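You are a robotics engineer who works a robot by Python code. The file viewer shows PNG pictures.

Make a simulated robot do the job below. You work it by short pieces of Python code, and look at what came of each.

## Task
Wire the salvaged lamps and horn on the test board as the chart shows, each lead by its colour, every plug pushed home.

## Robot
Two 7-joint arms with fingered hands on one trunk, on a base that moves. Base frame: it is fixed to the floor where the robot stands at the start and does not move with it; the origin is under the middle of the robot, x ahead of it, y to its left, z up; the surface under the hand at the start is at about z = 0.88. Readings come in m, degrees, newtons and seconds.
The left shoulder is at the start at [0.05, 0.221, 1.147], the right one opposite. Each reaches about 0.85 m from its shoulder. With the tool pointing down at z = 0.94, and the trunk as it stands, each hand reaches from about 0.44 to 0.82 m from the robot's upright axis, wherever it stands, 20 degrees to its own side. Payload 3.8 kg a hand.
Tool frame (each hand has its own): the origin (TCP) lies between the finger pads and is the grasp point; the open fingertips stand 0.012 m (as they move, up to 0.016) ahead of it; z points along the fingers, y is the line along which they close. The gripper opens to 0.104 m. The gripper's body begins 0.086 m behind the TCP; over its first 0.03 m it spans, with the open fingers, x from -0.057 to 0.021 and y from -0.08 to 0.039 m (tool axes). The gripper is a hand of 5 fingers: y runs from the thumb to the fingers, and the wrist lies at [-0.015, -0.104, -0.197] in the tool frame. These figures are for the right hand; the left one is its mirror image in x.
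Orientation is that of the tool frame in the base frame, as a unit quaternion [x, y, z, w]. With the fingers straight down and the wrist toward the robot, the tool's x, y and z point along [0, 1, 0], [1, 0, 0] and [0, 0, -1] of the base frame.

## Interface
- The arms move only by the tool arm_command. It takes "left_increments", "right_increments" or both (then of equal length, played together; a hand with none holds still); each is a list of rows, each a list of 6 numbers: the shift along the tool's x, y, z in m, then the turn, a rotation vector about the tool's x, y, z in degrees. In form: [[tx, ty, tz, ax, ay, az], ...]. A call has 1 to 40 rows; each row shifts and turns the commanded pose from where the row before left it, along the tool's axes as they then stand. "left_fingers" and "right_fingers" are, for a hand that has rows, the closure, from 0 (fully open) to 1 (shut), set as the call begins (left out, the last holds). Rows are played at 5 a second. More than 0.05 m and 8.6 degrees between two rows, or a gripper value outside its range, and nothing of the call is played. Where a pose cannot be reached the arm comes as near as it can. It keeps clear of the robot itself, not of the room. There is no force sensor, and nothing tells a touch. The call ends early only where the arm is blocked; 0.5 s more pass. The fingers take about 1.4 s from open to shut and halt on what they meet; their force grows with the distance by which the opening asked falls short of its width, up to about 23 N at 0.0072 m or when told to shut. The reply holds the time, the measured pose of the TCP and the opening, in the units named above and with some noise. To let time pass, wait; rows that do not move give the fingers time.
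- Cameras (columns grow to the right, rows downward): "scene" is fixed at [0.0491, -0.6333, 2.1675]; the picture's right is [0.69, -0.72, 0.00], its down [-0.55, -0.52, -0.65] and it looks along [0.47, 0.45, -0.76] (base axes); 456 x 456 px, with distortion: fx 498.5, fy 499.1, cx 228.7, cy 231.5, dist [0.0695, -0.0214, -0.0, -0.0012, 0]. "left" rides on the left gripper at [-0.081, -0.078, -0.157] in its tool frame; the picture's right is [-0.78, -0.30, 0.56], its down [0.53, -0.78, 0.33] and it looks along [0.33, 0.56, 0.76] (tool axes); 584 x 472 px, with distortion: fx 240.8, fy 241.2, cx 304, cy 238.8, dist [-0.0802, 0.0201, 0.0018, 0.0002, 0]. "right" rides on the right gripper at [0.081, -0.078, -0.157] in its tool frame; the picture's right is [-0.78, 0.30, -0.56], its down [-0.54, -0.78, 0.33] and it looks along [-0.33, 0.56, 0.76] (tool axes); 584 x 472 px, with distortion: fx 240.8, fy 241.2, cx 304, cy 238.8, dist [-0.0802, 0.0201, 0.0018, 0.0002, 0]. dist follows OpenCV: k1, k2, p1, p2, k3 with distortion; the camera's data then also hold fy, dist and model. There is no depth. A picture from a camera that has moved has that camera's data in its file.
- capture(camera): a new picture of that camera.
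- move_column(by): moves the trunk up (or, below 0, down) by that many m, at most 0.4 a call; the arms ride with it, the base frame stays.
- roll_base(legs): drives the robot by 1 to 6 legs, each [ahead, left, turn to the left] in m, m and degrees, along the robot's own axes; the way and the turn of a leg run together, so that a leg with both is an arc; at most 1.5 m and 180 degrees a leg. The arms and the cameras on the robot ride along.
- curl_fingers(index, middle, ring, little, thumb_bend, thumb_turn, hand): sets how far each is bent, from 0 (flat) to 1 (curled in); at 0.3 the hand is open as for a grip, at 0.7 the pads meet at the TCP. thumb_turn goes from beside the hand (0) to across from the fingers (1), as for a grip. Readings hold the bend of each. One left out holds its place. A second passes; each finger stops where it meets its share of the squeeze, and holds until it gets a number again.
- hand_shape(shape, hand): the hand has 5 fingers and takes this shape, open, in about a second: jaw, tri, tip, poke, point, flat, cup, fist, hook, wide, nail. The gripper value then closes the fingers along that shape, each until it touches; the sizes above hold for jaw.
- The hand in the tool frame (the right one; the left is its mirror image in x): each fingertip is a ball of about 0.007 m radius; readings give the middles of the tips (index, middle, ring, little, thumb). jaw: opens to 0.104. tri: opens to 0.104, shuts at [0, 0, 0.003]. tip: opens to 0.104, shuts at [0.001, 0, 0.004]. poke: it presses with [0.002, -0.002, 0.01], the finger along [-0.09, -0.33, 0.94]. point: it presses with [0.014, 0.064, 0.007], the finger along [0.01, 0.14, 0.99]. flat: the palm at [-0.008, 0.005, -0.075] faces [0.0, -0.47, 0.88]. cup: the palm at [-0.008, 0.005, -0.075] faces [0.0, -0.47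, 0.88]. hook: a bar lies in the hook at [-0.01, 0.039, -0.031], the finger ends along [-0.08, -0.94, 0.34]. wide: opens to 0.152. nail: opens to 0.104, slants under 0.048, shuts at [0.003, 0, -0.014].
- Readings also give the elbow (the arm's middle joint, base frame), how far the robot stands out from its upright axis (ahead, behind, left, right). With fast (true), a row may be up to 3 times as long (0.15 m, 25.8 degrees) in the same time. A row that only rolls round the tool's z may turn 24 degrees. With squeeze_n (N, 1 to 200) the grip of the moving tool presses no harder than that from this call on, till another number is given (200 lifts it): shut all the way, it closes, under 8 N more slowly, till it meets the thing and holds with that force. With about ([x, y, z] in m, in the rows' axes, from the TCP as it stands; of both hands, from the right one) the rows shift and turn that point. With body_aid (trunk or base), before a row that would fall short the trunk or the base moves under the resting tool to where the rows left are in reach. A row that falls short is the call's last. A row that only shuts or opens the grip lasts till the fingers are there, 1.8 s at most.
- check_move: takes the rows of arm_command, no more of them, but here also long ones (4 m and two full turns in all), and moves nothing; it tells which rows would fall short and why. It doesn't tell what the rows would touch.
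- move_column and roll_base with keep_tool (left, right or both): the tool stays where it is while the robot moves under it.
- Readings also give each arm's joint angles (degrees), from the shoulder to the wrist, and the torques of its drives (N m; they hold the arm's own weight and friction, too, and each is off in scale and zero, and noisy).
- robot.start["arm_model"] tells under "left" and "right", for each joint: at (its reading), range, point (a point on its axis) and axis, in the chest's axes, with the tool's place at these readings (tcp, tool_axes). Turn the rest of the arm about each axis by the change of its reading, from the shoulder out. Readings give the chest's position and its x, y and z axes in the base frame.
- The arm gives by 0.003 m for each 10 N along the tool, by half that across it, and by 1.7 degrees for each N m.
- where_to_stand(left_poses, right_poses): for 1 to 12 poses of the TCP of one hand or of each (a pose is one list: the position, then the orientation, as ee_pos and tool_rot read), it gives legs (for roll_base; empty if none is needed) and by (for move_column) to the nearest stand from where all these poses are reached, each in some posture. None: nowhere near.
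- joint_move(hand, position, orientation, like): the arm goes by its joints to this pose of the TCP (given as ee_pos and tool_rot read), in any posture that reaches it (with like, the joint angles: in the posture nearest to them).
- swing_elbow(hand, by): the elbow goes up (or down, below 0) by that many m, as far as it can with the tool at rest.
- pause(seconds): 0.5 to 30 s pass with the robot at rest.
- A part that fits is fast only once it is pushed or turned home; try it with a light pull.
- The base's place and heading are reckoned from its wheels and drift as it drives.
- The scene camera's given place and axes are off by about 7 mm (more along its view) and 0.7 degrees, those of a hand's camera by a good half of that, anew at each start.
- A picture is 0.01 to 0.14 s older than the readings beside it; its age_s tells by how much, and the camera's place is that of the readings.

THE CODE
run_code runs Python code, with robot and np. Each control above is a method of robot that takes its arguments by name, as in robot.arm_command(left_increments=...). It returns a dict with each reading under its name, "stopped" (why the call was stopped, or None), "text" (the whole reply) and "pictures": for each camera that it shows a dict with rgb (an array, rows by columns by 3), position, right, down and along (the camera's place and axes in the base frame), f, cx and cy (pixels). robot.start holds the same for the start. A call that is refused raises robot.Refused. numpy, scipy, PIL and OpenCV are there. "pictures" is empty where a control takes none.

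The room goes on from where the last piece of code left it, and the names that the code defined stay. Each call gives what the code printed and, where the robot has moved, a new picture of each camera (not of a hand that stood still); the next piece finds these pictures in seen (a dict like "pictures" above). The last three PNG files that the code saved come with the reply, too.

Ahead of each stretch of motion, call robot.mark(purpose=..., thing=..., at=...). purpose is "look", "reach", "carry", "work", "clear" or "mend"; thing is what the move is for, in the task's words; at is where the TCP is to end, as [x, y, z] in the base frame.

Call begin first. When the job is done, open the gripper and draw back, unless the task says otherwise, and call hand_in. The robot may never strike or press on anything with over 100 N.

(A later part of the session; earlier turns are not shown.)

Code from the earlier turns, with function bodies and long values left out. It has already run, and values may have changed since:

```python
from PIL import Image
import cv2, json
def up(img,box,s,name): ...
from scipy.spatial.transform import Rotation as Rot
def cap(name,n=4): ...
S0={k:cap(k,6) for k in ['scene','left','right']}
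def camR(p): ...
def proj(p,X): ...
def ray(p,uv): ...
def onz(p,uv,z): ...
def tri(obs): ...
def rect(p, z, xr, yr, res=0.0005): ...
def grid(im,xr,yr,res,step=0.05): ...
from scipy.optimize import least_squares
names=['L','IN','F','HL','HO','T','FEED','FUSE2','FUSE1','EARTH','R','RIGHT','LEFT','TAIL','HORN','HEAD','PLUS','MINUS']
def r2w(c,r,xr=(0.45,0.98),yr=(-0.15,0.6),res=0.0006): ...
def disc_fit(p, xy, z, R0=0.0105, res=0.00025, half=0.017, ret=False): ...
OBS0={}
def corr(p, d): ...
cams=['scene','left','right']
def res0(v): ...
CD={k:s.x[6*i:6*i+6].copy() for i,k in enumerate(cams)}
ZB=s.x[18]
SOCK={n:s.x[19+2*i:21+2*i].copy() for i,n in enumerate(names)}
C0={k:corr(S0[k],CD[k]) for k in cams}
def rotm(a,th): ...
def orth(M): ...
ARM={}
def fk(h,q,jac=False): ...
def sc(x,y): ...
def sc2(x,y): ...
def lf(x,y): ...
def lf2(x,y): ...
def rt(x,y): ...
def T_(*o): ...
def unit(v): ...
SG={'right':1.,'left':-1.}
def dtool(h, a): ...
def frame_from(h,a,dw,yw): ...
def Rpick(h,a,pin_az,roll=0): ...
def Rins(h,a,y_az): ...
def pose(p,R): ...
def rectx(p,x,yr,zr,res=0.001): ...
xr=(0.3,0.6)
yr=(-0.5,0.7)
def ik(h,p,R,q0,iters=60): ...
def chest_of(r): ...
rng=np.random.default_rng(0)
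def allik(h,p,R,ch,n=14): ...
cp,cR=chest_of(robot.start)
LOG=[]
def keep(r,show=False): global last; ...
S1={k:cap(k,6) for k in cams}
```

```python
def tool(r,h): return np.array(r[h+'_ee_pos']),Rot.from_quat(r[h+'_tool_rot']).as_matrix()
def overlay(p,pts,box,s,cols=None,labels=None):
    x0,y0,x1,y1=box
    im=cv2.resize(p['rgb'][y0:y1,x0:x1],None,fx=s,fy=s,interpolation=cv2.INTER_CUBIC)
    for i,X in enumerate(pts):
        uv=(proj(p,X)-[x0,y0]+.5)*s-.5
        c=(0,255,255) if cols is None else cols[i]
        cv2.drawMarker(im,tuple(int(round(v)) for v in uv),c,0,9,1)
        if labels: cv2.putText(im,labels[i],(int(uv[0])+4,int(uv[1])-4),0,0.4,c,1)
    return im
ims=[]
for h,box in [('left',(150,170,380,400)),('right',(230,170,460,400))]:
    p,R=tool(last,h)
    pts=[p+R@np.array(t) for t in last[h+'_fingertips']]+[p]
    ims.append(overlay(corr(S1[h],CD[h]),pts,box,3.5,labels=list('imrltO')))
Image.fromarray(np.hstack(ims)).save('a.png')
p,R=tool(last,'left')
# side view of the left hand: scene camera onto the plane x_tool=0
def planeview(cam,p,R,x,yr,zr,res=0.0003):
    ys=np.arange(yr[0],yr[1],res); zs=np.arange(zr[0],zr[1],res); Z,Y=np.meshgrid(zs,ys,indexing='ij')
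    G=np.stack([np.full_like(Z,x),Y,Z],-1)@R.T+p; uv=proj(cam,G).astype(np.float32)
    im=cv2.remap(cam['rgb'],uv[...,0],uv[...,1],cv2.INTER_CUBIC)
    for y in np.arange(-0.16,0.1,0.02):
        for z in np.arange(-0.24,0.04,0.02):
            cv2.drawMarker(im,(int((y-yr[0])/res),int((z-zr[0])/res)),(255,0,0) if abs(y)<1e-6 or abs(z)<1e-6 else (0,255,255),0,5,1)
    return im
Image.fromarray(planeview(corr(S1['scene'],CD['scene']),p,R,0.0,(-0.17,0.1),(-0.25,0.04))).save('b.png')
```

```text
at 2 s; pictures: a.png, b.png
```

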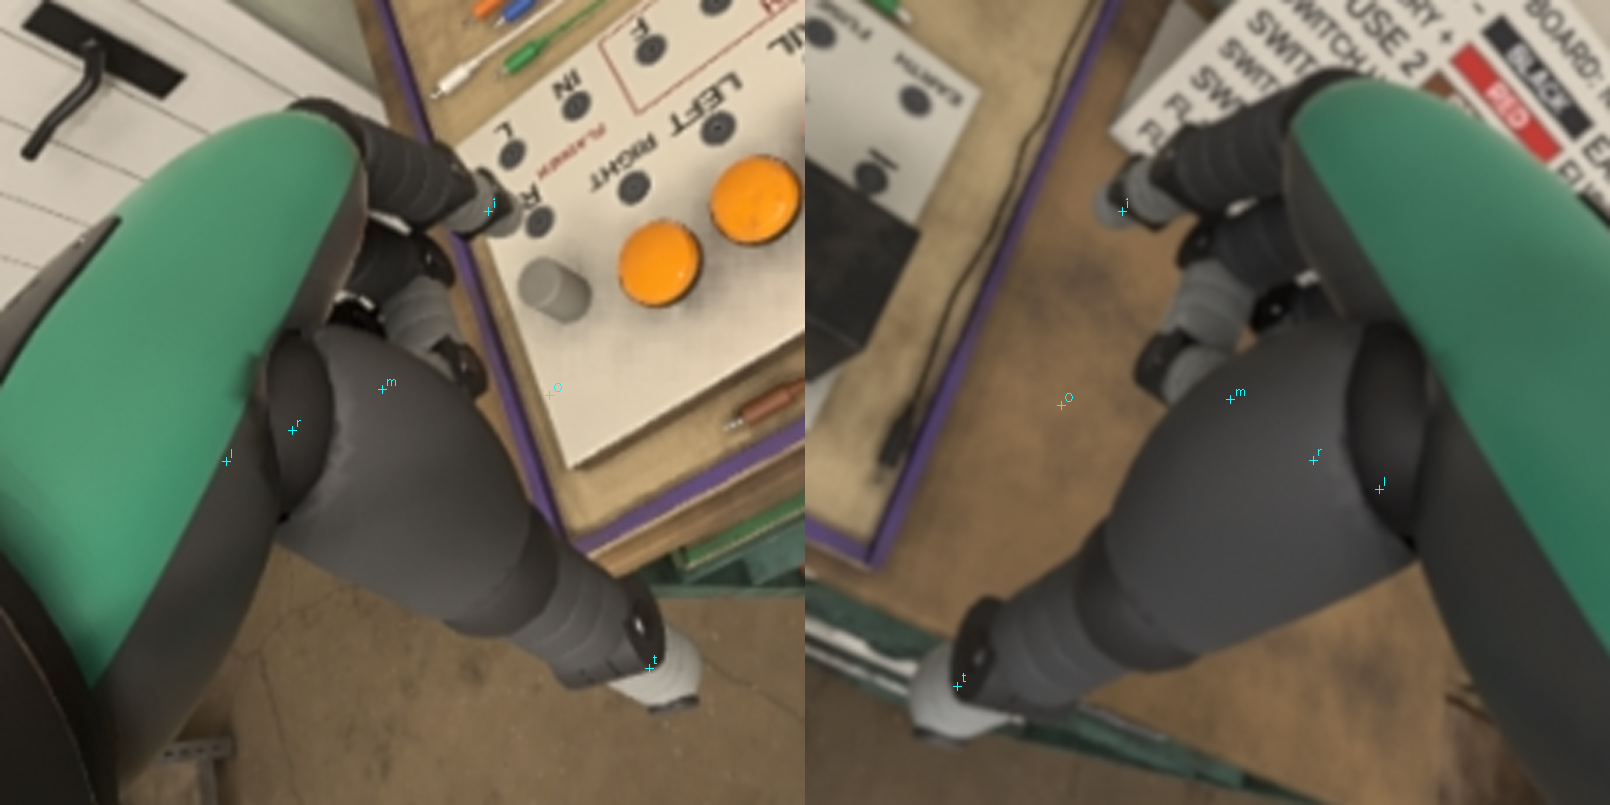

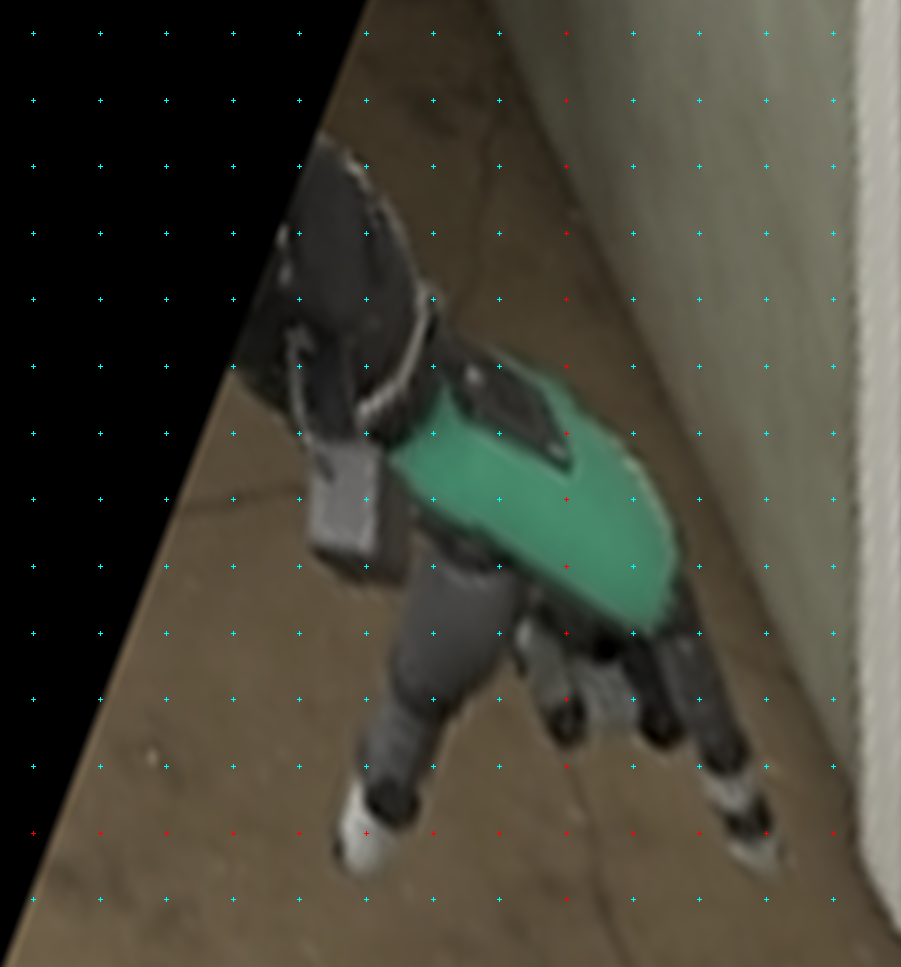

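```python
robot.mark(purpose='reach',thing='green lead',at=[0.62,0.20,1.08])
r=keep(robot.roll_base(legs=[[0.165,0.245,0.2]]),True)
S2={k:cap(k,4) for k in cams}; S2r=LOG[-1]
r=keep(robot.move_column(by=-0.08),True)
S3={k:cap(k,4) for k in cams}; S3r=LOG[-1]
```

```text
clock: 4.4
left_ee_pos: [0.5886, 0.6621, 1.1509]
left_tool_rot: [0.705, 0.709, 0.0, 0.0]
left_opening: 0.1039
left_shape: tip
left_bend: [0.3, 0.93, 0.95, 0.96, 0.3, 0.97]
left_fingertips: [[0.0001, 0.0574, 0.0021], [0.0094, -0.0043, -0.047], [0.0246, -0.007, -0.0564], [0.0367, -0.0084, -0.0622], [0.0002, -0.0608, 0.0019]]
left_joint angles: [40.3, 77.8, 11.6, 111.6, 80.9, -100.5, 19.0]
left_joint torques: [7.31, 9.8, 6.2, 0.14, -0.16, 0.6, 0.04]
left_elbow: [0.2635, 0.7563, 1.1158]
right_ee_pos: [0.6234, 0.2076, 1.1821]
right_tool_rot: [0.705, 0.709, 0.0, 0.0]
right_opening: 0.1041
right_shape: tip
right_bend: [0.3, 0.93, 0.95, 0.96, 0.3, 0.97]
right_fingertips: [[-0.0008, 0.058, 0.0019], [-0.0088, -0.0036, -0.0472], [-0.0249, -0.0065, -0.0548], [-0.0374, -0.0077, -0.062], [0.0002, -0.0605, 0.0017]]
right_joint angles: [109.5, 28.4, -61.7, 106.8, -108.1, 110.3, -110.5]
right_joint torques: [12.31, -0.7, 7.38, -1.43, -0.55, -0.39, 0.06]
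right_elbow: [0.4757, -0.0893, 1.2162]
trunk travel left (down, up): [-0.225, 0.231]
robot x, y, heading: [0.1629, 0.2423, 0.2]
stands out: [0.528, 0.37, 0.576, 0.409]
chest position: [0.1729, 0.2456, 1.1527]
chest axes: [[0.99, 0.0048, -0.1409], [-0.0048, 1.0, 0.0003], [0.1409, 0.0004, 0.99]]
clock: 6.0
left_ee_pos: [0.5865, 0.6629, 1.0732]
left_tool_rot: [0.704, 0.71, -0.002, -0.002]
left_opening: 0.1039
left_shape: tip
left_bend: [0.3, 0.93, 0.95, 0.96, 0.3, 0.97]
left_fingertips: [[0.0001, 0.0574, 0.0021], [0.0094, -0.0043, -0.047], [0.0246, -0.007, -0.0564], [0.0367, -0.0084, -0.0622], [0.0002, -0.0608, 0.0019]]
left_joint angles: [41.6, 74.5, 22.7, 115.0, 80.9, -107.8, 19.2]
left_joint torques: [6.01, 9.37, 5.16, 0.34, -0.22, 0.69, 0.01]
left_elbow: [0.2968, 0.7534, 1.0129]
right_ee_pos: [0.6221, 0.2069, 1.1031]
right_tool_rot: [0.705, 0.709, 0.002, 0.003]
right_opening: 0.1041
right_shape: tip
right_bend: [0.3, 0.93, 0.95, 0.96, 0.3, 0.97]
right_fingertips: [[-0.0008, 0.058, 0.0019], [-0.0088, -0.0036, -0.0472], [-0.0249, -0.0065, -0.0548], [-0.0374, -0.0077, -0.062], [0.0002, -0.0605, 0.0017]]
right_joint angles: [120.4, 30.2, -63.1, 110.9, -102.3, 110.7, -105.9]
right_joint torques: [10.67, -0.24, 6.64, -2.4, -0.67, -0.4, 0.02]
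right_elbow: [0.4948, -0.0985, 1.1464]
trunk travel left (down, up): [-0.145, 0.311]
robot x, y, heading: [0.1628, 0.2421, 0.2]
stands out: [0.527, 0.37, 0.575, 0.414]
chest position: [0.2048, 0.2457, 1.0686]
chest axes: [[0.9689, 0.0046, -0.2475], [-0.0048, 1.0, -0.0001], [0.2475, 0.0012, 0.9689]]
at 6 s; pictures: scene, right, left
```

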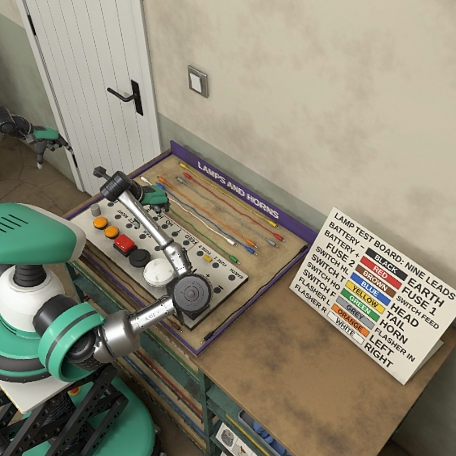

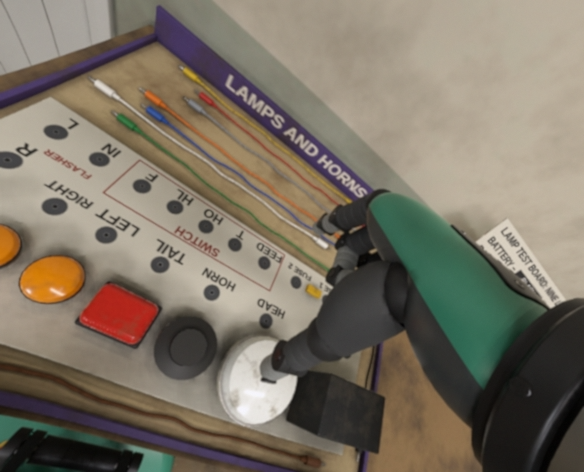

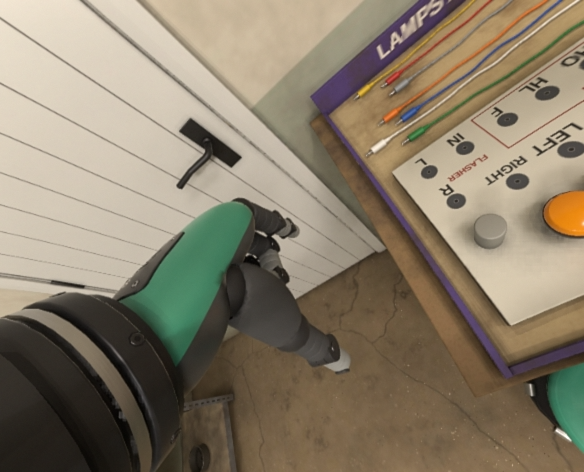

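```python
for S,rr in [(S0,robot.start),(S2,S2r),(S3,S3r)]:
    for h in ['left','right']:
        p,R=tool(rr,h); print(h,R.T@(S[h]['position']-p),R.T@S[h]['along'],R.T@S[h]['right'])
VIEWS=[]
def apply_stand(p,b,piv):
    # b: (dx,dy,dyaw) error of the reckoned base; maps the reported frame into the board's frame
    q=dict(p); Rz=rotm([0,0,1.],b[2]); piv=np.array([piv[0],piv[1],0])
    q['position']=Rz@(p['position']-piv)+piv+[b[0],b[1],0]
    for k in ['right','down','along']: q[k]=Rz@p[k]
    return q
STANDS=[dict(piv=(0,0),b=np.zeros(3)),dict(piv=(0.163,0.242),b=np.zeros(3))]
def vcam(v,cd=None,b=None,e=None):
    cd=CD[v['cam']] if cd is None else cd
    q=corr(v['p'],cd+(v['e'] if e is None else e))
    if v['cam']=='scene': return q
    st=STANDS[v['stand']]; return apply_stand(q,st['b'] if b is None else b,st['piv'])
def detect(v,verbose=False):
    c=vcam(v); obs={}
    for n in names:
        uv=proj(c,[*SOCK[n],ZB])
        if not(8<uv[0]<c['rgb'].shape[1]-8 and 8<uv[1]<c['rgb'].shape[0]-8): continue
        d=unit(np.r_[SOCK[n],ZB]-c['position'])
        if -d[2]<0.2 or d@c['along']<0.45: continue
        try: o=disc_fit(c,SOCK[n],ZB)
        except Exception as ex: o=None
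        if o is None: continue
        ok=abs(o[1]-0.0107)<0.0007 and o[2]>=30 and o[3]<0.22 and np.linalg.norm(o[0]-SOCK[n])<0.007
        if verbose: print(n,((o[0]-SOCK[n])*1e3).round(1),round(o[1]*1e3,1),o[2],round(o[3],2),ok)
        if ok: obs[n]=proj(c,[*o[0],ZB])
    v['obs']=obs; return obs
def addview(cam,p,stand,obs=None,verbose=False):
    v=dict(cam=cam,p=p,stand=stand,e=np.zeros(6),obs=obs); VIEWS.append(v)
    if obs is None: detect(v,verbose)
    return v
for k in cams: addview(k,S0[k],0,{n:uv for (kk,n),uv in OBS0.items() if kk==k})
for S in [S2,S3]:
    for k in ['left','right']:
        print(k); addview(k,S[k],1,verbose=True)
```

```text
left [-0.0813 -0.0772 -0.155 ] [0.3341 0.5572 0.7602] [-0.777  -0.2938  0.5568]
right [ 0.0815 -0.0771 -0.1576] [-0.3377  0.554   0.761 ] [-0.7741  0.2965 -0.5593]
left [-0.0803 -0.0773 -0.1571] [0.3327 0.5565 0.7613] [-0.7757 -0.2976  0.5565]
right [ 0.0799 -0.0776 -0.1564] [-0.3357  0.5541  0.7618] [-0.7757  0.2963 -0.5573]
left [-0.0807 -0.0771 -0.1562] [0.3343 0.5566 0.7606] [-0.7745 -0.2977  0.5583]
right [ 0.0809 -0.076  -0.1585] [-0.3328  0.5545  0.7626] [-0.7776  0.2961 -0.5546]
left
L [ 1.9 -0.1] 11.0 47 0.08 True
IN [1.7 0.1] 11.0 47 0.05 True
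F [ 1.4 -0.2] 11.0 45 0.05 True
HL [ 1.2 -0.5] 11.0 44 0.07 True
HO [ 1.1 -0.7] 11.0 48 0.05 True
R [1.7 0.2] 10.9 45 0.05 True
RIGHT [1.7 0.4] 10.9 48 0.05 True
LEFT [1.4 0.1] 10.9 48 0.04 True
right
L [0.6 1. ] 10.8 47 0.05 True
IN [0.4 1.3] 10.7 45 0.05 True
F [0.4 1.1] 10.7 41 0.08 True
HL [0.3 1. ] 10.7 42 0.03 True
HO [0.3 1. ] 10.7 42 0.05 True
T [0.3 0.9] 10.7 41 0.05 True
FEED [0.2 0.9] 10.6 44 0.08 True
FUSE2 [0.1 0.7] 10.6 48 0.05 True
FUSE1 [0.1 0.6] 10.5 43 0.09 True
R [0.4 1.2] 10.8 45 0.06 True
RIGHT [0.5 1.3] 10.7 48 0.05 True
LEFT [0.5 1.1] 10.7 48 0.05 True
TAIL [0.4 1. ] 10.7 48 0.04 True
HORN [0.3 0.8] 10.6 48 0.05 True
HEAD [-1.1 -3.3] 10.9 28 0.05 False
left
L [-0.5  1.4] 11.0 48 0.06 True
IN [-0.8  1.9] 10.9 46 0.06 True
F [-1.   1.9] 10.9 45 0.06 True
HL [-1.2  1.9] 10.9 46 0.05 True
R [-0.5  1.7] 10.9 48 0.05 True
RIGHT [-0.3  2.2] 10.8 48 0.03 True
LEFT [-0.5  2.3] 10.9 38 0.04 True
right
L [2.5 2.8] 10.9 47 0.05 True
IN [2.3 2.9] 10.8 45 0.04 True
F [2.2 2.6] 10.8 43 0.04 True
HL [2.1 2.3] 10.8 42 0.04 True
HO [1.9 2.1] 10.7 47 0.06 True
T [1.7 2. ] 10.7 42 0.06 True
FEED [1.6 2. ] 10.7 47 0.05 True
FUSE2 [1.5 1.9] 10.7 48 0.06 True
FUSE1 [1.5 0.7] 10.6 18 0.13 False
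R [2.2 2.8] 10.8 30 0.07 True
RIGHT [2.2 2.8] 10.8 48 0.04 True
LEFT [2.  2.5] 10.8 48 0.04 True
TAIL [2.  2.2] 10.8 48 0.05 True
HORN [1.9 2. ] 10.7 48 0.03 True
HEAD [ 0.7 -2.2] 10.7 28 0.07 False
MINUS [2.7 1.7] 11.9 16 0.09 False
at 6 s; pictures: none, as the robot has not moved
```

```python
def nomcam(h):
    s=SG[h]; pos=np.array([0.081*s,-0.0776,-0.157])
    al=unit([-0.334*s,0.5555,0.7615]); ri=np.array([-0.7757,0.2964*s,-0.5572*s]); ri=unit(ri-ri@al*al)
    return pos,np.array([ri,np.cross(al,ri),al])
NC={h:nomcam(h) for h in SG}
def meanR(Rs): return Rot.from_matrix(np.array(Rs)).mean().as_matrix()
def tool_from_cam(h,p):
    pos,M=NC[h]; R=camR(p).T@M; return p['position']-R@pos,R
def fused(h,p,rr):
    p1,R1=tool_from_cam(h,p); p2,R2=tool(rr,h); return (p1+p2)/2,meanR([R1,R2])
def mkcam(base,pos,Rc):
    q=dict(base); q['position']=pos; q['right'],q['down'],q['along']=Rc; return q
def stand_T(st,b=None):
    b=st['b'] if b is None else b; Rz=rotm([0,0,1.],b[2]); piv=np.array([*st['piv'],0.]); return Rz,piv-Rz@piv+[b[0],b[1],0]
def vtool(v,b=None,e=None):
    e=v['e'] if e is None else e; p,R=v['T']
    p=p+e[:3]; R=Rot.from_rotvec(e[3:]).as_matrix()@R
    Rz,t=stand_T(STANDS[v['stand']],b); return Rz@p+t,Rz@R
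def handcam(h,p,R,cd=None,base=None):
    cd=CD[h] if cd is None else cd; pos,M=NC[h]
    return corr(mkcam(S0[h] if base is None else base,p+R@pos,M@R.T),cd)
def vcam(v,cd=None,b=None,e=None):
    cd=CD[v['cam']] if cd is None else cd
    if v['cam']=='scene': return corr(v['p'],cd)
    p,R=vtool(v,b,e); return handcam(v['cam'],p,R,cd,v['p'])
for v,rr in zip(VIEWS,[None,robot.start,robot.start,S2r,S2r,S3r,S3r]):
    if rr is not None: v['T']=fused(v['cam'],v['p'],rr)
SOCK['HEAD']=np.array([0.634,0.1467])
for v in VIEWS[3:]: detect(v)
addview('scene',S3['scene'],0)
EXTRA=[]   # extra residual functions
def BA(verbose=True,views=None):
    global ZB
    from scipy.sparse import lil_matrix
    V=[v for v in (VIEWS if views is None else views) if len(v['obs'])>=2]; ns=len(STANDS)
    x0=np.r_[np.concatenate([CD[k] for k in cams]),ZB,np.concatenate([SOCK[n] for n in names]),np.concatenate([s['b'] for s in STANDS]),np.concatenate([v['e'] for v in V])]
    o1=19+36; o2=o1+3*ns
    def vres(x,i):
        v=V[i]; k=cams.index(v['cam']); e=x[o2+6*i:o2+6*i+6]
        c=vcam(v,x[6*k:6*k+6],x[o1+3*v['stand']:o1+3*v['stand']+3],e)
        idx=[names.index(n) for n in v['obs']]; X=np.c_[x[19:55].reshape(-1,2)[idx],np.full(len(idx),x[18])]
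        r=((proj(c,X)-np.array(list(v['obs'].values())))/0.13).ravel()
        r=np.sign(r)*np.sqrt(4*np.log1p(r*r/4))
        return np.r_[r,e[:3]/0.0007,e[3:]/np.radians(0.12)]
    def pres(x):
        out=[x[0:3]/[.004,.004,.006],x[3:6]/np.radians(.4),x[6:9]/.0025,x[9:12]/np.radians(.27),x[12:15]/.0025,x[15:18]/np.radians(.27),(x[19+2*15:21+2*15]-[0.634,0.1467])/0.01]
        for s in range(ns): out.append(x[o1+3*s:o1+3*s+3]/([.002,.002,.004] if s<2 else [.02,.02,.03])*(1 if s!=1 else 0.2))
        for f in EXTRA: out.append(f({k:x[6*i:6*i+6] for i,k in enumerate(cams)}))
        return np.concatenate(out)
    x=x0.copy()
    for it in range(5):
        H=np.zeros((len(x),len(x))); g=np.zeros(len(x)); cost=0
        blocks=[(lambda x,i=i:vres(x,i),list(range(6*cams.index(v['cam']),6*cams.index(v['cam'])+6))+[18]+[19+2*names.index(n)+j for n in v['obs'] for j in (0,1)]+list(range(o1+3*v['stand'],o1+3*v['stand']+3))+list(range(o2+6*i,o2+6*i+6))) for i,v in enumerate(V)]+[(pres,list(range(o2)))]
        for f,cols in blocks:
            r=f(x); J=np.zeros((len(r),len(cols)))
            for j,cc in enumerate(cols):
                xx=x.copy(); xx[cc]+=1e-6; J[:,j]=(f(xx)-r)/1e-6
            H[np.ix_(cols,cols)]+=J.T@J; g[cols]+=J.T@r; cost+=r@r
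        dx=-np.linalg.solve(H,g); x+=dx
        if np.abs(dx).max()<2e-5: break
    sd=np.sqrt(np.diag(np.linalg.inv(H)))
    for i,k in enumerate(cams): CD[k]=x[6*i:6*i+6].copy()
    ZB=x[18]
    for i,n in enumerate(names): SOCK[n]=x[19+2*i:21+2*i].copy()
    for s in range(ns): STANDS[s]['b']=x[o1+3*s:o1+3*s+3].copy()
    for i,v in enumerate(V): v['e']=x[o2+6*i:o2+6*i+6].copy()
    if verbose:
        print('cost',round(cost,1),'nobs',sum(2*len(v['obs']) for v in V),'ZB',round(ZB,4),round(sd[18],4))
        for i,k in enumerate(cams): print(k,(CD[k][:3]*1e3).round(1),np.degrees(CD[k][3:]).round(2),'sd',(sd[6*i:6*i+3]*1e3).round(1))
        print([s['b'] for s in STANDS])
        for i,v in list(enumerate(V))[-10:]:
            if v['cam']!='scene': print(v['cam'],len(v['obs']),(v['e'][:3]*1e3).round(1),np.degrees(v['e'][3:]).round(2),'rms',(np.sqrt(np.mean(vres(x,i)[:-6]**2))*.13).round(2))
BA()
print({n:SOCK[n].round(4).tolist() for n in names})
```

```text
cost 2680.9 nobs 192 ZB 0.9215 0.0031
scene [ 1.8 -3.2 -3. ] [0.3  0.05 0.15] sd [3.6 3.5 5.6]
left [-4.9  1.4 -5.5] [ 0.14 -0.37  0.27] sd [2.1 2.1 2. ]
right [-1.7  2.1  6.2] [-0.04  0.57 -0.23] sd [1.9 2.  2. ]
[array([-0.0004,  0.0013, -0.001 ]), array([-0.0049, -0.0327,  0.0215])]
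left 14 [-1.2 -2.3  1.8] [-0.58 -0.01 -0.43] rms 0.11
right 14 [ 1.1  2.4 -0.1] [ 0.25 -0.19  0.06] rms 0.38
left 8 [ 0.6  3.4 -2. ] [0.78 0.04 0.37] rms 0.56
right 14 [-0.5 -1.3 -0.2] [-0.21  0.07 -0.03] rms 0.73
left 7 [ 0.4 -1.   0.7] [-0.17 -0.06  0.02] rms 0.67
right 13 [-0.5 -1.3 -0.3] [-0.16  0.06 -0.04] rms 0.75
{'L': [0.7121, 0.5056], 'IN': [0.7122, 0.4503], 'F': [0.7122, 0.3908], 'HL': [0.7108, 0.3395], 'HO': [0.7125, 0.2917], 'T': [0.7127, 0.242], 'FEED': [0.7128, 0.1873], 'FUSE2': [0.7129, 0.1225], 'FUSE1': [0.7132, 0.0531], 'EARTH': [0.7133, -0.0164], 'R': [0.6524, 0.5055], 'RIGHT': [0.6327, 0.4402], 'LEFT': [0.6329, 0.3808], 'TAIL': [0.6329, 0.3115], 'HORN': [0.6331, 0.2372], 'HEAD': [0.634, 0.1467], 'PLUS': [0.6486, 0.0433], 'MINUS': [0.649, -0.0163]}
at 6 s; pictures: none, as the robot has not moved
```

```python
def BA(verbose=True,views=None,last_n=8):
    global ZB
    V=[v for v in (VIEWS if views is None else views) if len(v['obs'])>=2]; ns=len(STANDS)
    x0=np.r_[np.concatenate([CD[k] for k in cams]),ZB,np.concatenate([SOCK[n] for n in names]),np.concatenate([s['b'] for s in STANDS]),np.concatenate([v['e'] for v in V])]
    o1=19+36; o2=o1+3*ns
    def vres(x,i):
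        v=V[i]; k=cams.index(v['cam']); e=x[o2+6*i:o2+6*i+6]
        c=vcam(v,x[6*k:6*k+6],x[o1+3*v['stand']:o1+3*v['stand']+3],e)
        idx=[names.index(n) for n in v['obs']]; X=np.c_[x[19:55].reshape(-1,2)[idx],np.full(len(idx),x[18])]
        r=((proj(c,X)-np.array(list(v['obs'].values())))/0.13).ravel()
        return np.r_[r,e[:3]/0.0007,e[3:]/np.radians(0.12)]
    def pres(x):
        out=[x[0:3]/[.004,.004,.006],x[3:6]/np.radians(.4),x[6:9]/.0025,x[9:12]/np.radians(.27),x[12:15]/.0025,x[15:18]/np.radians(.27),(x[19+2*15:21+2*15]-[0.634,0.1467])/0.01]
        for s in range(ns): out.append(x[o1+3*s:o1+3*s+3]/([.002,.002,.004] if s<1 else [.01,.01,.02]))
        for f in EXTRA: out.append(f({k:x[6*i:6*i+6] for i,k in enumerate(cams)}))
        return np.concatenate(out)
    x=x0.copy()
    for it in range(7):
        H=np.zeros((len(x),len(x))); g=np.zeros(len(x)); cost=0
        blocks=[(lambda x,i=i:vres(x,i),list(range(6*cams.index(v['cam']),6*cams.index(v['cam'])+6))+[18]+[19+2*names.index(n)+j for n in v['obs'] for j in (0,1)]+list(range(o1+3*v['stand'],o1+3*v['stand']+3))+list(range(o2+6*i,o2+6*i+6))) for i,v in enumerate(V)]+[(pres,list(range(o2)))]
        for f,cols in blocks:
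            r=f(x); J=np.zeros((len(r),len(cols)))
            for j,cc in enumerate(cols):
                xx=x.copy(); xx[cc]+=1e-6; J[:,j]=(f(xx)-r)/1e-6
            w=np.ones(len(r))
            if it>=2 and f is not pres: w[:-6]=1/(1+(r[:-6]/2.5)**2)
            H[np.ix_(cols,cols)]+=J.T@(J*w[:,None]); g[cols]+=J.T@(r*w); cost+=r@(r*w)
        dx=-np.linalg.solve(H,g); x+=dx
        if it>=3 and np.abs(dx).max()<3e-5: break
    sd=np.sqrt(np.diag(np.linalg.inv(H)))
    for i,k in enumerate(cams): CD[k]=x[6*i:6*i+6].copy()
    ZB=x[18]
    for i,n in enumerate(names): SOCK[n]=x[19+2*i:21+2*i].copy()
    for s in range(ns): STANDS[s]['b']=x[o1+3*s:o1+3*s+3].copy()
    for i,v in enumerate(V): v['e']=x[o2+6*i:o2+6*i+6].copy()
    if verbose:
        print('cost',round(cost,1),'nobs',sum(2*len(v['obs']) for v in V),'ZB',round(ZB,4),round(sd[18],4))
        for i,k in enumerate(cams): print(k,(CD[k][:3]*1e3).round(1),np.degrees(CD[k][3:]).round(2),'sd',(sd[6*i:6*i+3]*1e3).round(1))
        print([s['b'] for s in STANDS])
        for i,v in list(enumerate(V))[-last_n:]:
            if v['cam']!='scene': print(v['cam'],len(v['obs']),(v['e'][:3]*1e3).round(1),np.degrees(v['e'][3:]).round(2),'rms',(np.sqrt(np.mean(vres(x,i)[:-6]**2))*.13).round(2))
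BA()
for v in VIEWS[3:]: detect(v)
BA()
print({n:SOCK[n].round(4).tolist() for n in names})
```

```text
cost 30.3 nobs 192 ZB 0.9149 0.0026
scene [ 1.2 -1.  -0.8] [0.23 0.08 0.09] sd [3.4 3.3 5.1]
left [-2.9  1.1 -6. ] [0.12 0.14 0.31] sd [1.9 1.9 1.9]
right [-2.1  0.2  6.5] [-0.11  0.14 -0.32] sd [1.8 1.8 1.8]
[array([-0.0003,  0.0001, -0.0001]), array([-0.0009, -0.0001,  0.0002])]
left 14 [-0.1 -0.2  0.1] [-0.03  0.02 -0.07] rms 0.02
right 14 [ 0.1  0.2 -0.2] [-0.01  0.02  0.04] rms 0.02
left 8 [-0.6  0.5 -0. ] [0.02 0.06 0.  ] rms 0.02
right 14 [ 0.3 -0.1 -0.4] [-0.03 -0.02 -0.03] rms 0.02
left 7 [ 0.4 -0.2  0.4] [-0.01 -0.06 -0.02] rms 0.03
right 13 [-0.1 -0.1  0.1] [-0.04  0.02  0.01] rms 0.03
cost 29.8 nobs 190 ZB 0.9149 0.0026
scene [ 1.2 -1.1 -0.9] [0.23 0.08 0.09] sd [3.4 3.3 5.1]
left [-2.9  1.1 -6. ] [0.12 0.14 0.3 ] sd [1.9 1.9 1.9]
right [-2.1  0.2  6.5] [-0.1   0.16 -0.31] sd [1.8 1.8 1.8]
[array([-0.0003,  0.0001, -0.0001]), array([-0.0009, -0.0002,  0.0002])]
left 14 [-0.1 -0.2  0.1] [-0.03  0.02 -0.07] rms 0.02
right 14 [ 0.1  0.2 -0.2] [-0.01  0.02  0.04] rms 0.02
left 8 [-0.6  0.4 -0. ] [0.03 0.06 0.  ] rms 0.02
right 14 [ 0.3 -0.1 -0.4] [-0.03 -0.01 -0.03] rms 0.02
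left 7 [ 0.4 -0.2  0.4] [-0.01 -0.06 -0.01] rms 0.03
right 12 [-0.1 -0.1  0.1] [-0.05  0.01  0.01] rms 0.03
{'L': [0.7116, 0.505], 'IN': [0.7118, 0.4505], 'F': [0.7121, 0.3909], 'HL': [0.7123, 0.3411], 'HO': [0.7125, 0.2917], 'T': [0.7127, 0.2419], 'FEED': [0.7129, 0.1872], 'FUSE2': [0.7131, 0.1224], 'FUSE1': [0.7134, 0.0529], 'EARTH': [0.7137, -0.0167], 'R': [0.652, 0.5049], 'RIGHT': [0.6324, 0.4403], 'LEFT': [0.6327, 0.3808], 'TAIL': [0.6328, 0.3111], 'HORN': [0.6331, 0.2366], 'HEAD': [0.634, 0.1467], 'PLUS': [0.6488, 0.0427], 'MINUS': [0.6491, -0.0169]}
at 6 s; pictures: none, as the robot has not moved
```

```python
def tile(c,X,half=20,s=12):
    uv=proj(c,X); M=np.array([[s,0,half*s-uv[0]*s],[0,s,half*s-uv[1]*s]],float)
    return cv2.warpAffine(c['rgb'],M,(2*half*s,2*half*s),flags=cv2.INTER_CUBIC)
tl=[]
for vi in [3,4,5,6]:
    c=vcam(VIEWS[vi]); tl.append(tile(c,[0.812,0.50,0.90],36,8))
Image.fromarray(np.vstack([np.hstack(tl[:2]),np.hstack(tl[2:])])).save('a.png')
tl=[]
for vi in [4,6]:
    c=vcam(VIEWS[vi]); tl.append(tile(c,[0.487,-0.01,0.90],36,8))
c=vcam(VIEWS[3]); tl.append(tile(c,[0.487,0.43,0.90],36,8)); c=vcam(VIEWS[1]); tl.append(tile(c,[0.487,0.43,0.90],36,8))
Image.fromarray(np.vstack([np.hstack(tl[:2]),np.hstack(tl[2:])])).save('b.png')
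Image.fromarray(S2['right']['rgb']).resize((1168,944),Image.LANCZOS).save('c.png')
```

```text
at 6 s; pictures: a.png, b.png, c.png
```

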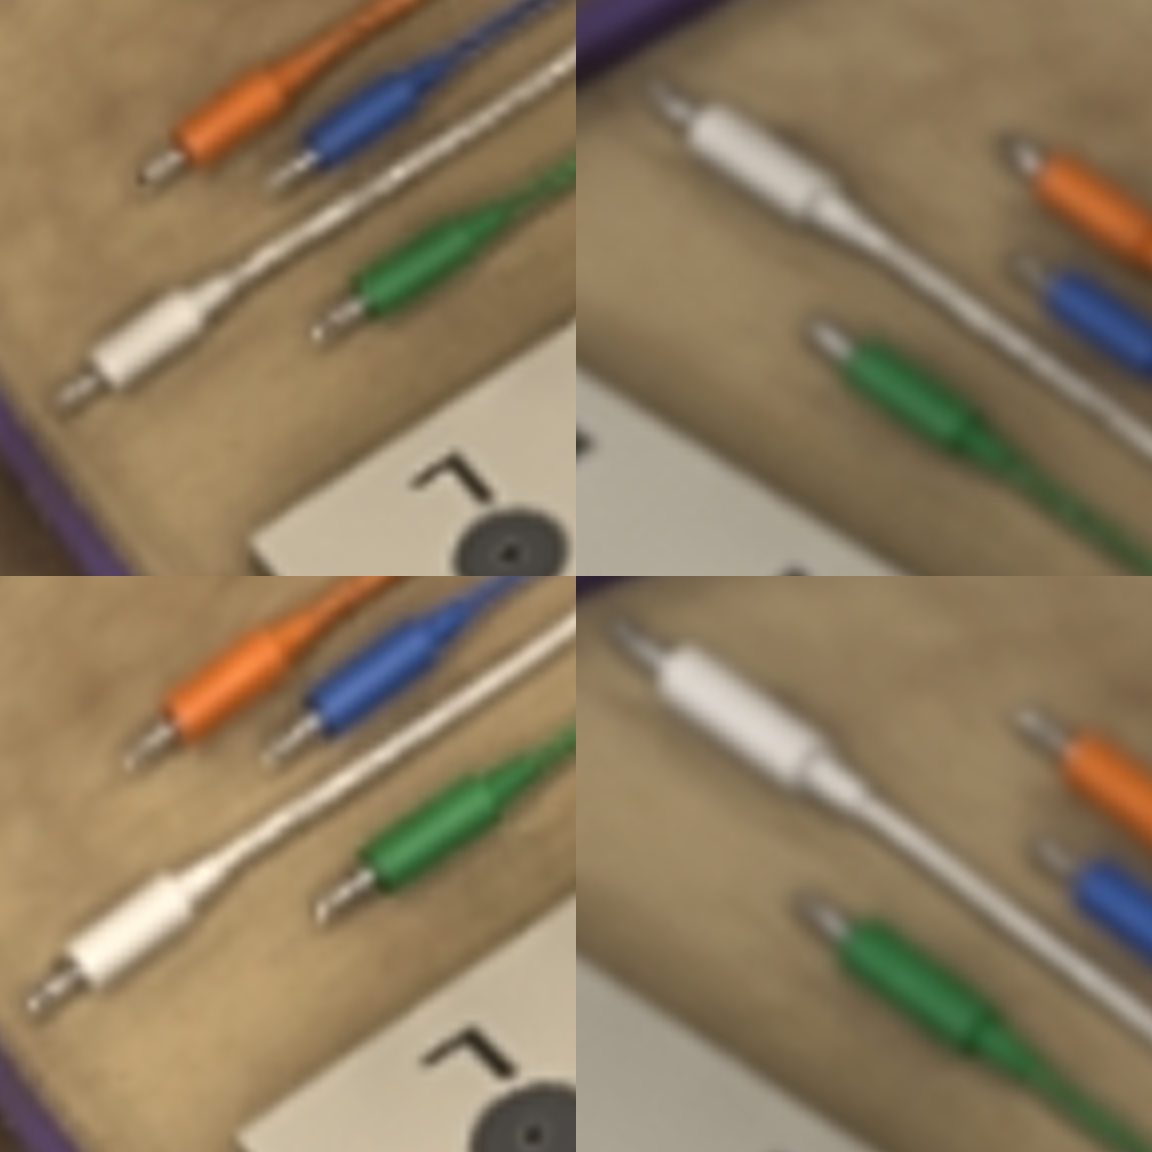

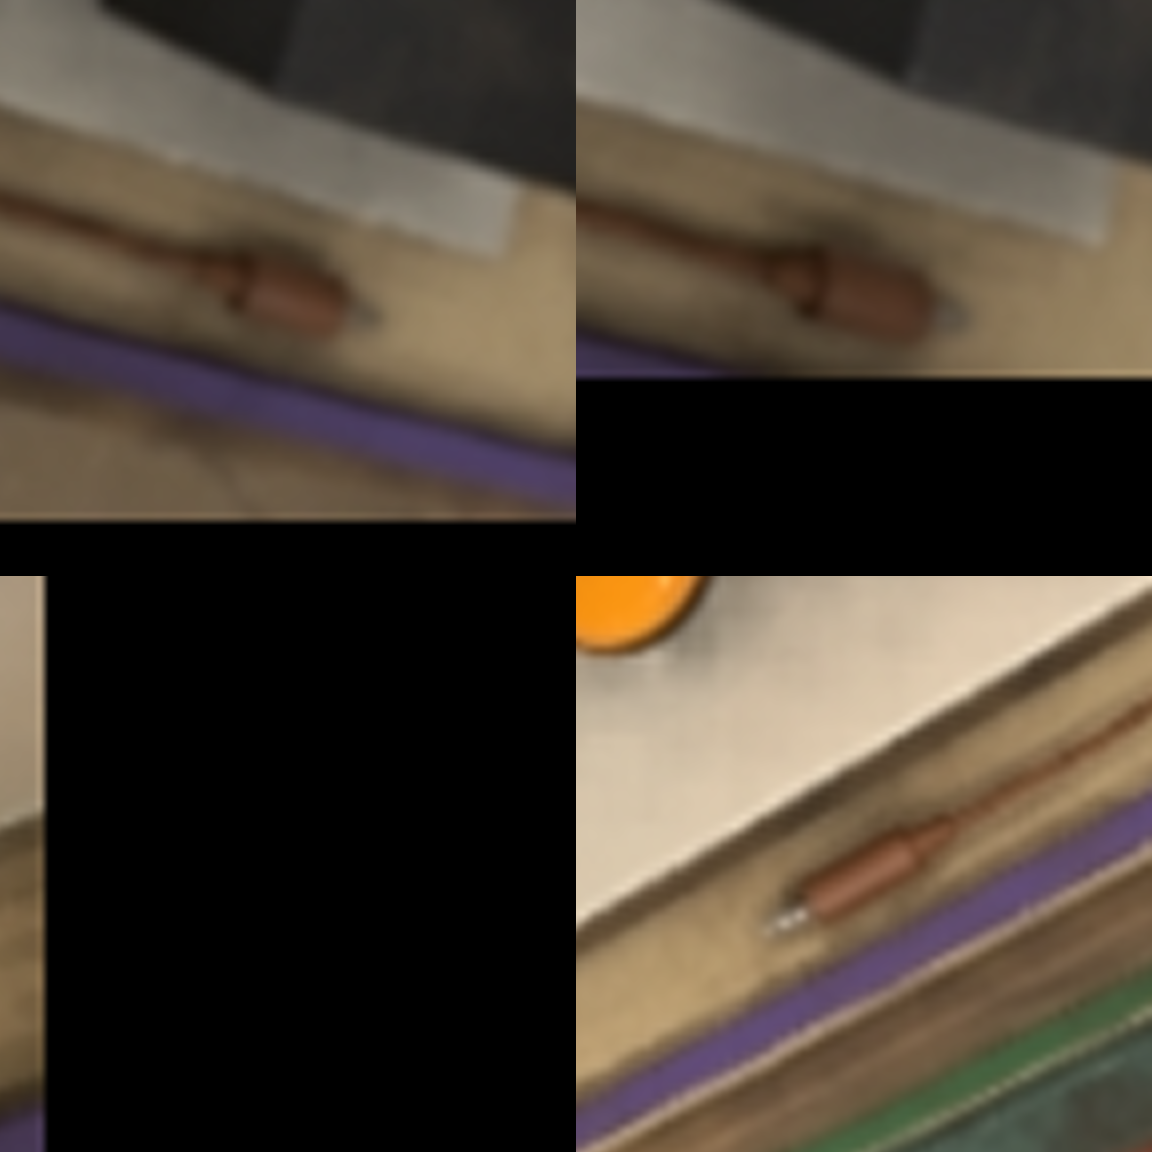

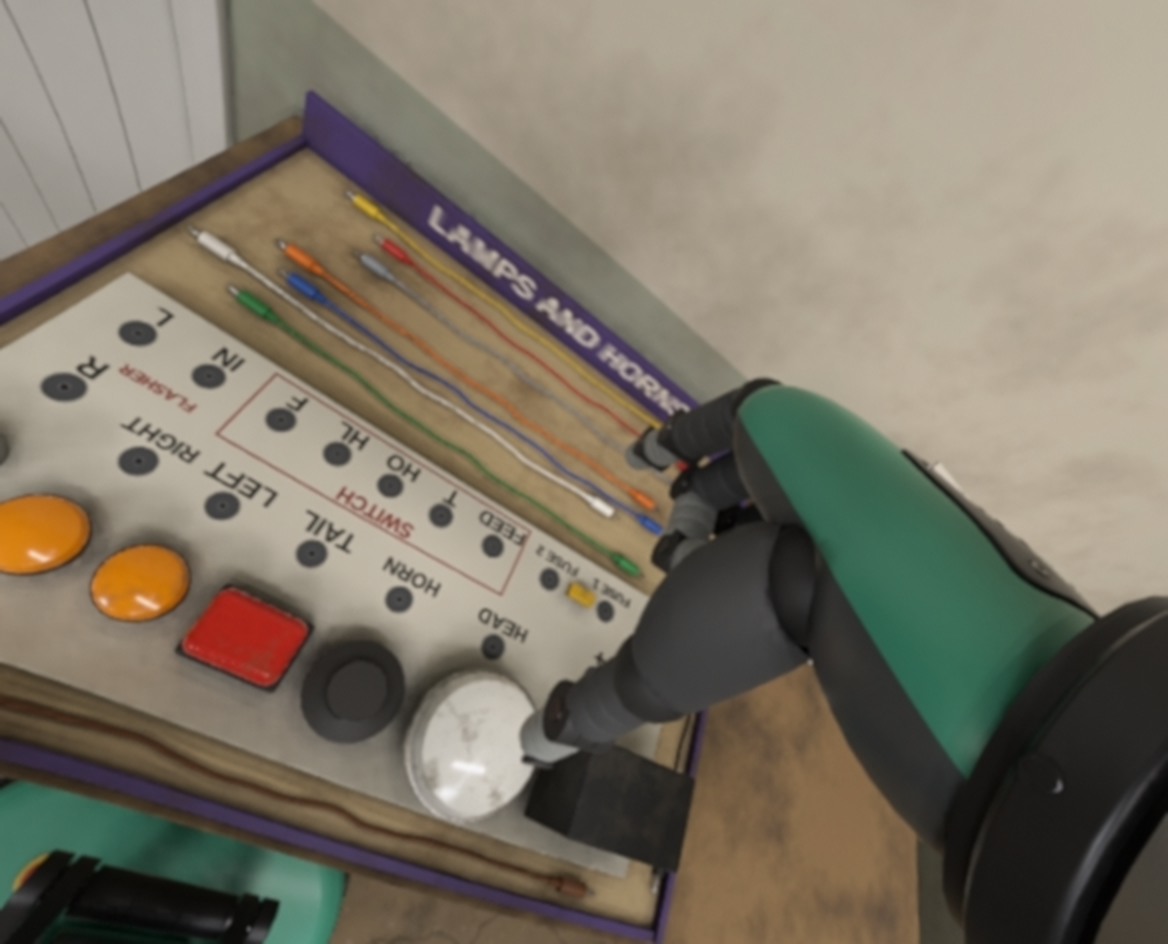

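```python
PM=dict(rb=0.0058,lb=0.026,lp=0.013,rp=0.002,lr=0.011,r1=0.004,r2=0.003)
COLS={'green':(60,125,65),'white':(235,225,210),'blue':(60,80,150),'orange':(225,115,50),'grey':(140,135,130),'red':(175,55,45),'yellow':(215,170,60),'brown':(135,80,55),'black':(40,36,32)}
def feat(C,col):
    s=C.sum(-1,keepdims=True)+30
    wl={'white':0.30,'black':0.25,'grey':0.04,'brown':0.02}.get(col,0.02)
    return np.concatenate([(C+10)/s,wl*np.log(s)],-1)
def perp(d):
    u=unit(np.cross(d,[0.3,0.2,0.93] if abs(d[2])<0.8 else [1,0,0.])); return u,np.cross(d,u)
def outline_pts(cam,F,d,pm=None,relief=True):
    # F: middle of the body's front face; d: pin direction. Gives (s along d, radial unit vector, radius, kind)
    pm=PM if pm is None else pm
    v=F-d*pm['lb']/2-cam['position']; vp=v-v@d*d; dist=np.linalg.norm(vp); w=vp/dist; n=np.cross(d,w); out=[]
    for sg in (1,-1):
        k=pm['rb']/max(dist,0.007); e=sg*n*np.sqrt(1-k*k)-w*k
        for s in np.linspace(-pm['lb']+0.002,-0.002,12): out.append((s,e,'rb','side'))
        if relief:
            for t in (0.35,0.55,0.75): out.append((-pm['lb']-t*pm['lr'],e,pm['r1']+(pm['r2']-pm['r1'])*t,'rel'))
    behind=(v@d)>0
    for an in (-62,-50,-38,38,50,62):
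        a=np.radians(an); e=np.cos(a)*w+np.sin(a)*n
        out.append((0.,-e if behind else e,'rb','front'))
    for an in (-62,-52,52,62):
        a=np.radians(an); e=np.cos(a)*w+np.sin(a)*n
        out.append((-pm['lb'],e if behind else -e,'rb','rear'))
    return out
def samp(cam,uv):
    im=cam['f32'] if 'f32' in cam else cam['rgb'].astype(np.float32)
    uv=uv.astype(np.float32); return cv2.remap(im.astype(np.float32),uv[...,0],uv[...,1],cv2.INTER_CUBIC,borderMode=cv2.BORDER_REPLICATE)
def plug_edges(cam,F,d,col,pm=None,W=3.0,occ=None):
    pm=PM if pm is None else pm; E=[]; ts=np.arange(-W,W+.01,0.25); H,Wd=cam['rgb'].shape[:2]
    ref=feat(np.array(COLS[col],float),col)
    for s,e,r,kind in outline_pts(cam,F,d,pm):
        rr=pm['rb'] if r=='rb' else r; X=F+s*d+rr*e
        if occ is not None and occ(cam,X): continue
        uv=proj(cam,X)
        if not(4<uv[0]<Wd-5 and 4<uv[1]<H-5): continue
        tan=d if kind in('side','rel') else np.cross(d,e)
        t2=unit(proj(cam,X+tan*1e-3)-uv); nn=np.array([-t2[1],t2[0]])
        o=e if kind in('side','rel') else (d if kind=='front' else -d)
        if nn@(proj(cam,X+o*1e-3)-uv)<0: nn=-nn
        Fe=feat(samp(cam,(uv+ts[:,None]*nn)[None])[0],col)
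        dist=np.linalg.norm(Fe-ref,axis=1)
        i_in=np.argmin(dist[:len(ts)//2+3]); cin=Fe[i_in]; cout=Fe[-3:].mean(0); con=np.linalg.norm(cin-cout)
        if con<0.025 or dist[i_in]>0.6*np.linalg.norm(cout-ref)+0.01: continue
        q=(Fe-cout)@(cin-cout)/con**2
        k=[j for j in range(i_in,len(ts)-1) if q[j]>=0.5>q[j+1]]
        if not k: continue
        j=k[0]; t=ts[j]+0.25*(q[j]-0.5)/(q[j]-q[j+1])
        E.append((s,e,r,kind,uv+t*nn,nn,{'side':1,'rel':0.5,'front':0.8,'rear':0.5}[kind]))
    return E
def fit_plug(camlist,F,d,col,prior=None,free_dims=False,occ=None,iters=5,W=3.0):
    pm=dict(PM); F=np.array(F,float); d=unit(d)
    for it in range(iters):
        Es=[plug_edges(c,F,d,col,pm,W if it>1 else W+1,occ) for c in camlist]; u,v=perp(d)
        def un(x): return F+x[:3]*1e-3,unit(d+(x[3]*u+x[4]*v)*0.03)
        def res(x):
            F2,d2=un(x); out=[]
            for ci,(c,E) in enumerate(zip(camlist,Es)):
                if not E: continue
                rb=pm['rb']+(x[5]*1e-3 if free_dims else 0); lb=pm['lb']+(x[6]*1e-3 if free_dims else 0)
                X=np.array([F2+(s if kind!='rear' else -lb)*d2+(rb if r=='rb' else r)*unit(e-e@d2*d2) for s,e,r,kind,uv,nn,w in E])
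                rr=((proj(c,X)-np.array([e[4] for e in E]))*np.array([e[5] for e in E])).sum(1)+x[7+ci]
                out.append(rr*np.array([e[6] for e in E])/0.3)
            out.append(x[7:]/0.25); out.append(x[5:7]*(0.01 if free_dims else 1)); out.append(x[:5]*0.05)
            if prior is not None: out.append(prior(F2,d2))
            return np.concatenate(out)
        s=least_squares(res,np.zeros(7+len(camlist)),loss='soft_l1',f_scale=1.0)
        F,d=un(s.x)
        if free_dims: pm['rb']+=s.x[5]*1e-3; pm['lb']+=s.x[6]*1e-3
    sd=np.sqrt(np.diag(np.linalg.inv(s.jac.T@s.jac)))
    return dict(F=F,d=d,pm=pm,n=[len(E) for E in Es],sd=sd[:5]*[1,1,1,1.72,1.72],rms=np.sqrt(np.mean(s.fun**2))*0.3,Es=Es,bias=s.x[7:])
def draw_plug(c,F,d,half=22,s=10,E=None,centre=None,marks=()):
    X0=F-d*0.008 if centre is None else centre
    im=tile(c,X0,half,s); uv0=proj(c,X0); u,v=perp(d)
    def P(X): return ((proj(c,X)-uv0+half)*s)
    th=np.linspace(0,2*np.pi,32); ci=np.outer(np.cos(th),u)+np.outer(np.sin(th),v)
    for s0,r0,s1,r1 in [(0,PM['rb'],-PM['lb'],PM['rb']),(0,PM['rp'],PM['lp'],PM['rp']),(-PM['lb'],PM['r1'],-PM['lb']-PM['lr'],PM['r2'])]:
        pts=P(np.vstack([F+s0*d+r0*ci,F+s1*d+r1*ci])); hull=cv2.convexHull((pts*16).astype(np.int32))
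        cv2.polylines(im,[hull],True,(0,255,255),1,cv2.LINE_AA,4)
    if E:
        for e in E: cv2.circle(im,tuple(((e[4]-uv0+half)*s).round().astype(int).tolist()),1,(255,0,255),-1)
    for X in marks: cv2.drawMarker(im,tuple(P(np.array(X)).round().astype(int).tolist()),(255,255,0),0,9,1)
    return im
def mosaic(tl,n,name):
    while len(tl)%n: tl=tl+[np.zeros_like(tl[0])]
    Image.fromarray(np.vstack([np.hstack(tl[i:i+n]) for i in range(0,len(tl),n)])).save(name)
g0={'yellow':((.975,.497),(.984,.028)),'red':((.947,.443),(.951,-.025)),'grey':((.913,.446),(.917,-.024)),'orange':((.867,.494),(.868,.027)),'blue':((.841,.475),(.843,.005)),'white':((.824,.545),(.826,.076)),'green':((.795,.488),(.780,.020)),'brown':((.485,.442),(.487,-.023))}
PL={}; tl=[]
for col in ['green','orange','blue','white']:
    cl=[vcam(VIEWS[i]) for i in [1,3,4,5,6]]
    f=fit_plug(cl,[*g0[col][0],0.90],[0,1,0],col,free_dims=True); print(col,f['F'],f['d'],round(f['pm']['rb'],4),round(f['pm']['lb'],4),f['n'],f['sd'].round(2),round(f['rms'],2),f['bias'].round(2))
    tl+=[draw_plug(cl[i],f['F'],f['d'],18,9,f['Es'][i]) for i in [0,2,3,4]]
mosaic(tl,4,'a.png')
```

```text
green [0.7962 0.4877 0.8999] [0.0172 0.9996 0.0217] 0.0055 0.0232 [40, 40, 40, 40, 40] [0.52 0.19 0.69 3.04 2.21] 0.09 [-0.02  0.07 -0.01 -0.04 -0.1 ]
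orange [0.8668 0.4941 0.9004] [-0.0558  0.9954  0.078 ] 0.0058 0.0249 [40, 40, 40, 40, 40] [0.77 0.24 0.83 4.06 2.2 ] 0.17 [0.58 0.63 0.55 0.44 0.39]
blue [0.8409 0.4729 0.9012] [-0.0221  0.999   0.0376] 0.0058 0.023 [40, 40, 40, 40, 40] [0.73 0.2  0.86 4.04 2.49] 0.16 [0.2  0.07 0.14 0.03 0.1 ]
white [0.8243 0.5454 0.8997] [ 0.0383  0.9974 -0.0604] 0.0052 0.0255 [40, 40, 40, 40, 40] [0.63 0.3  0.78 3.3  2.23] 0.15 [-0.17 -0.09  0.02 -0.01 -0.02]
at 6 s; pictures: a.png
```

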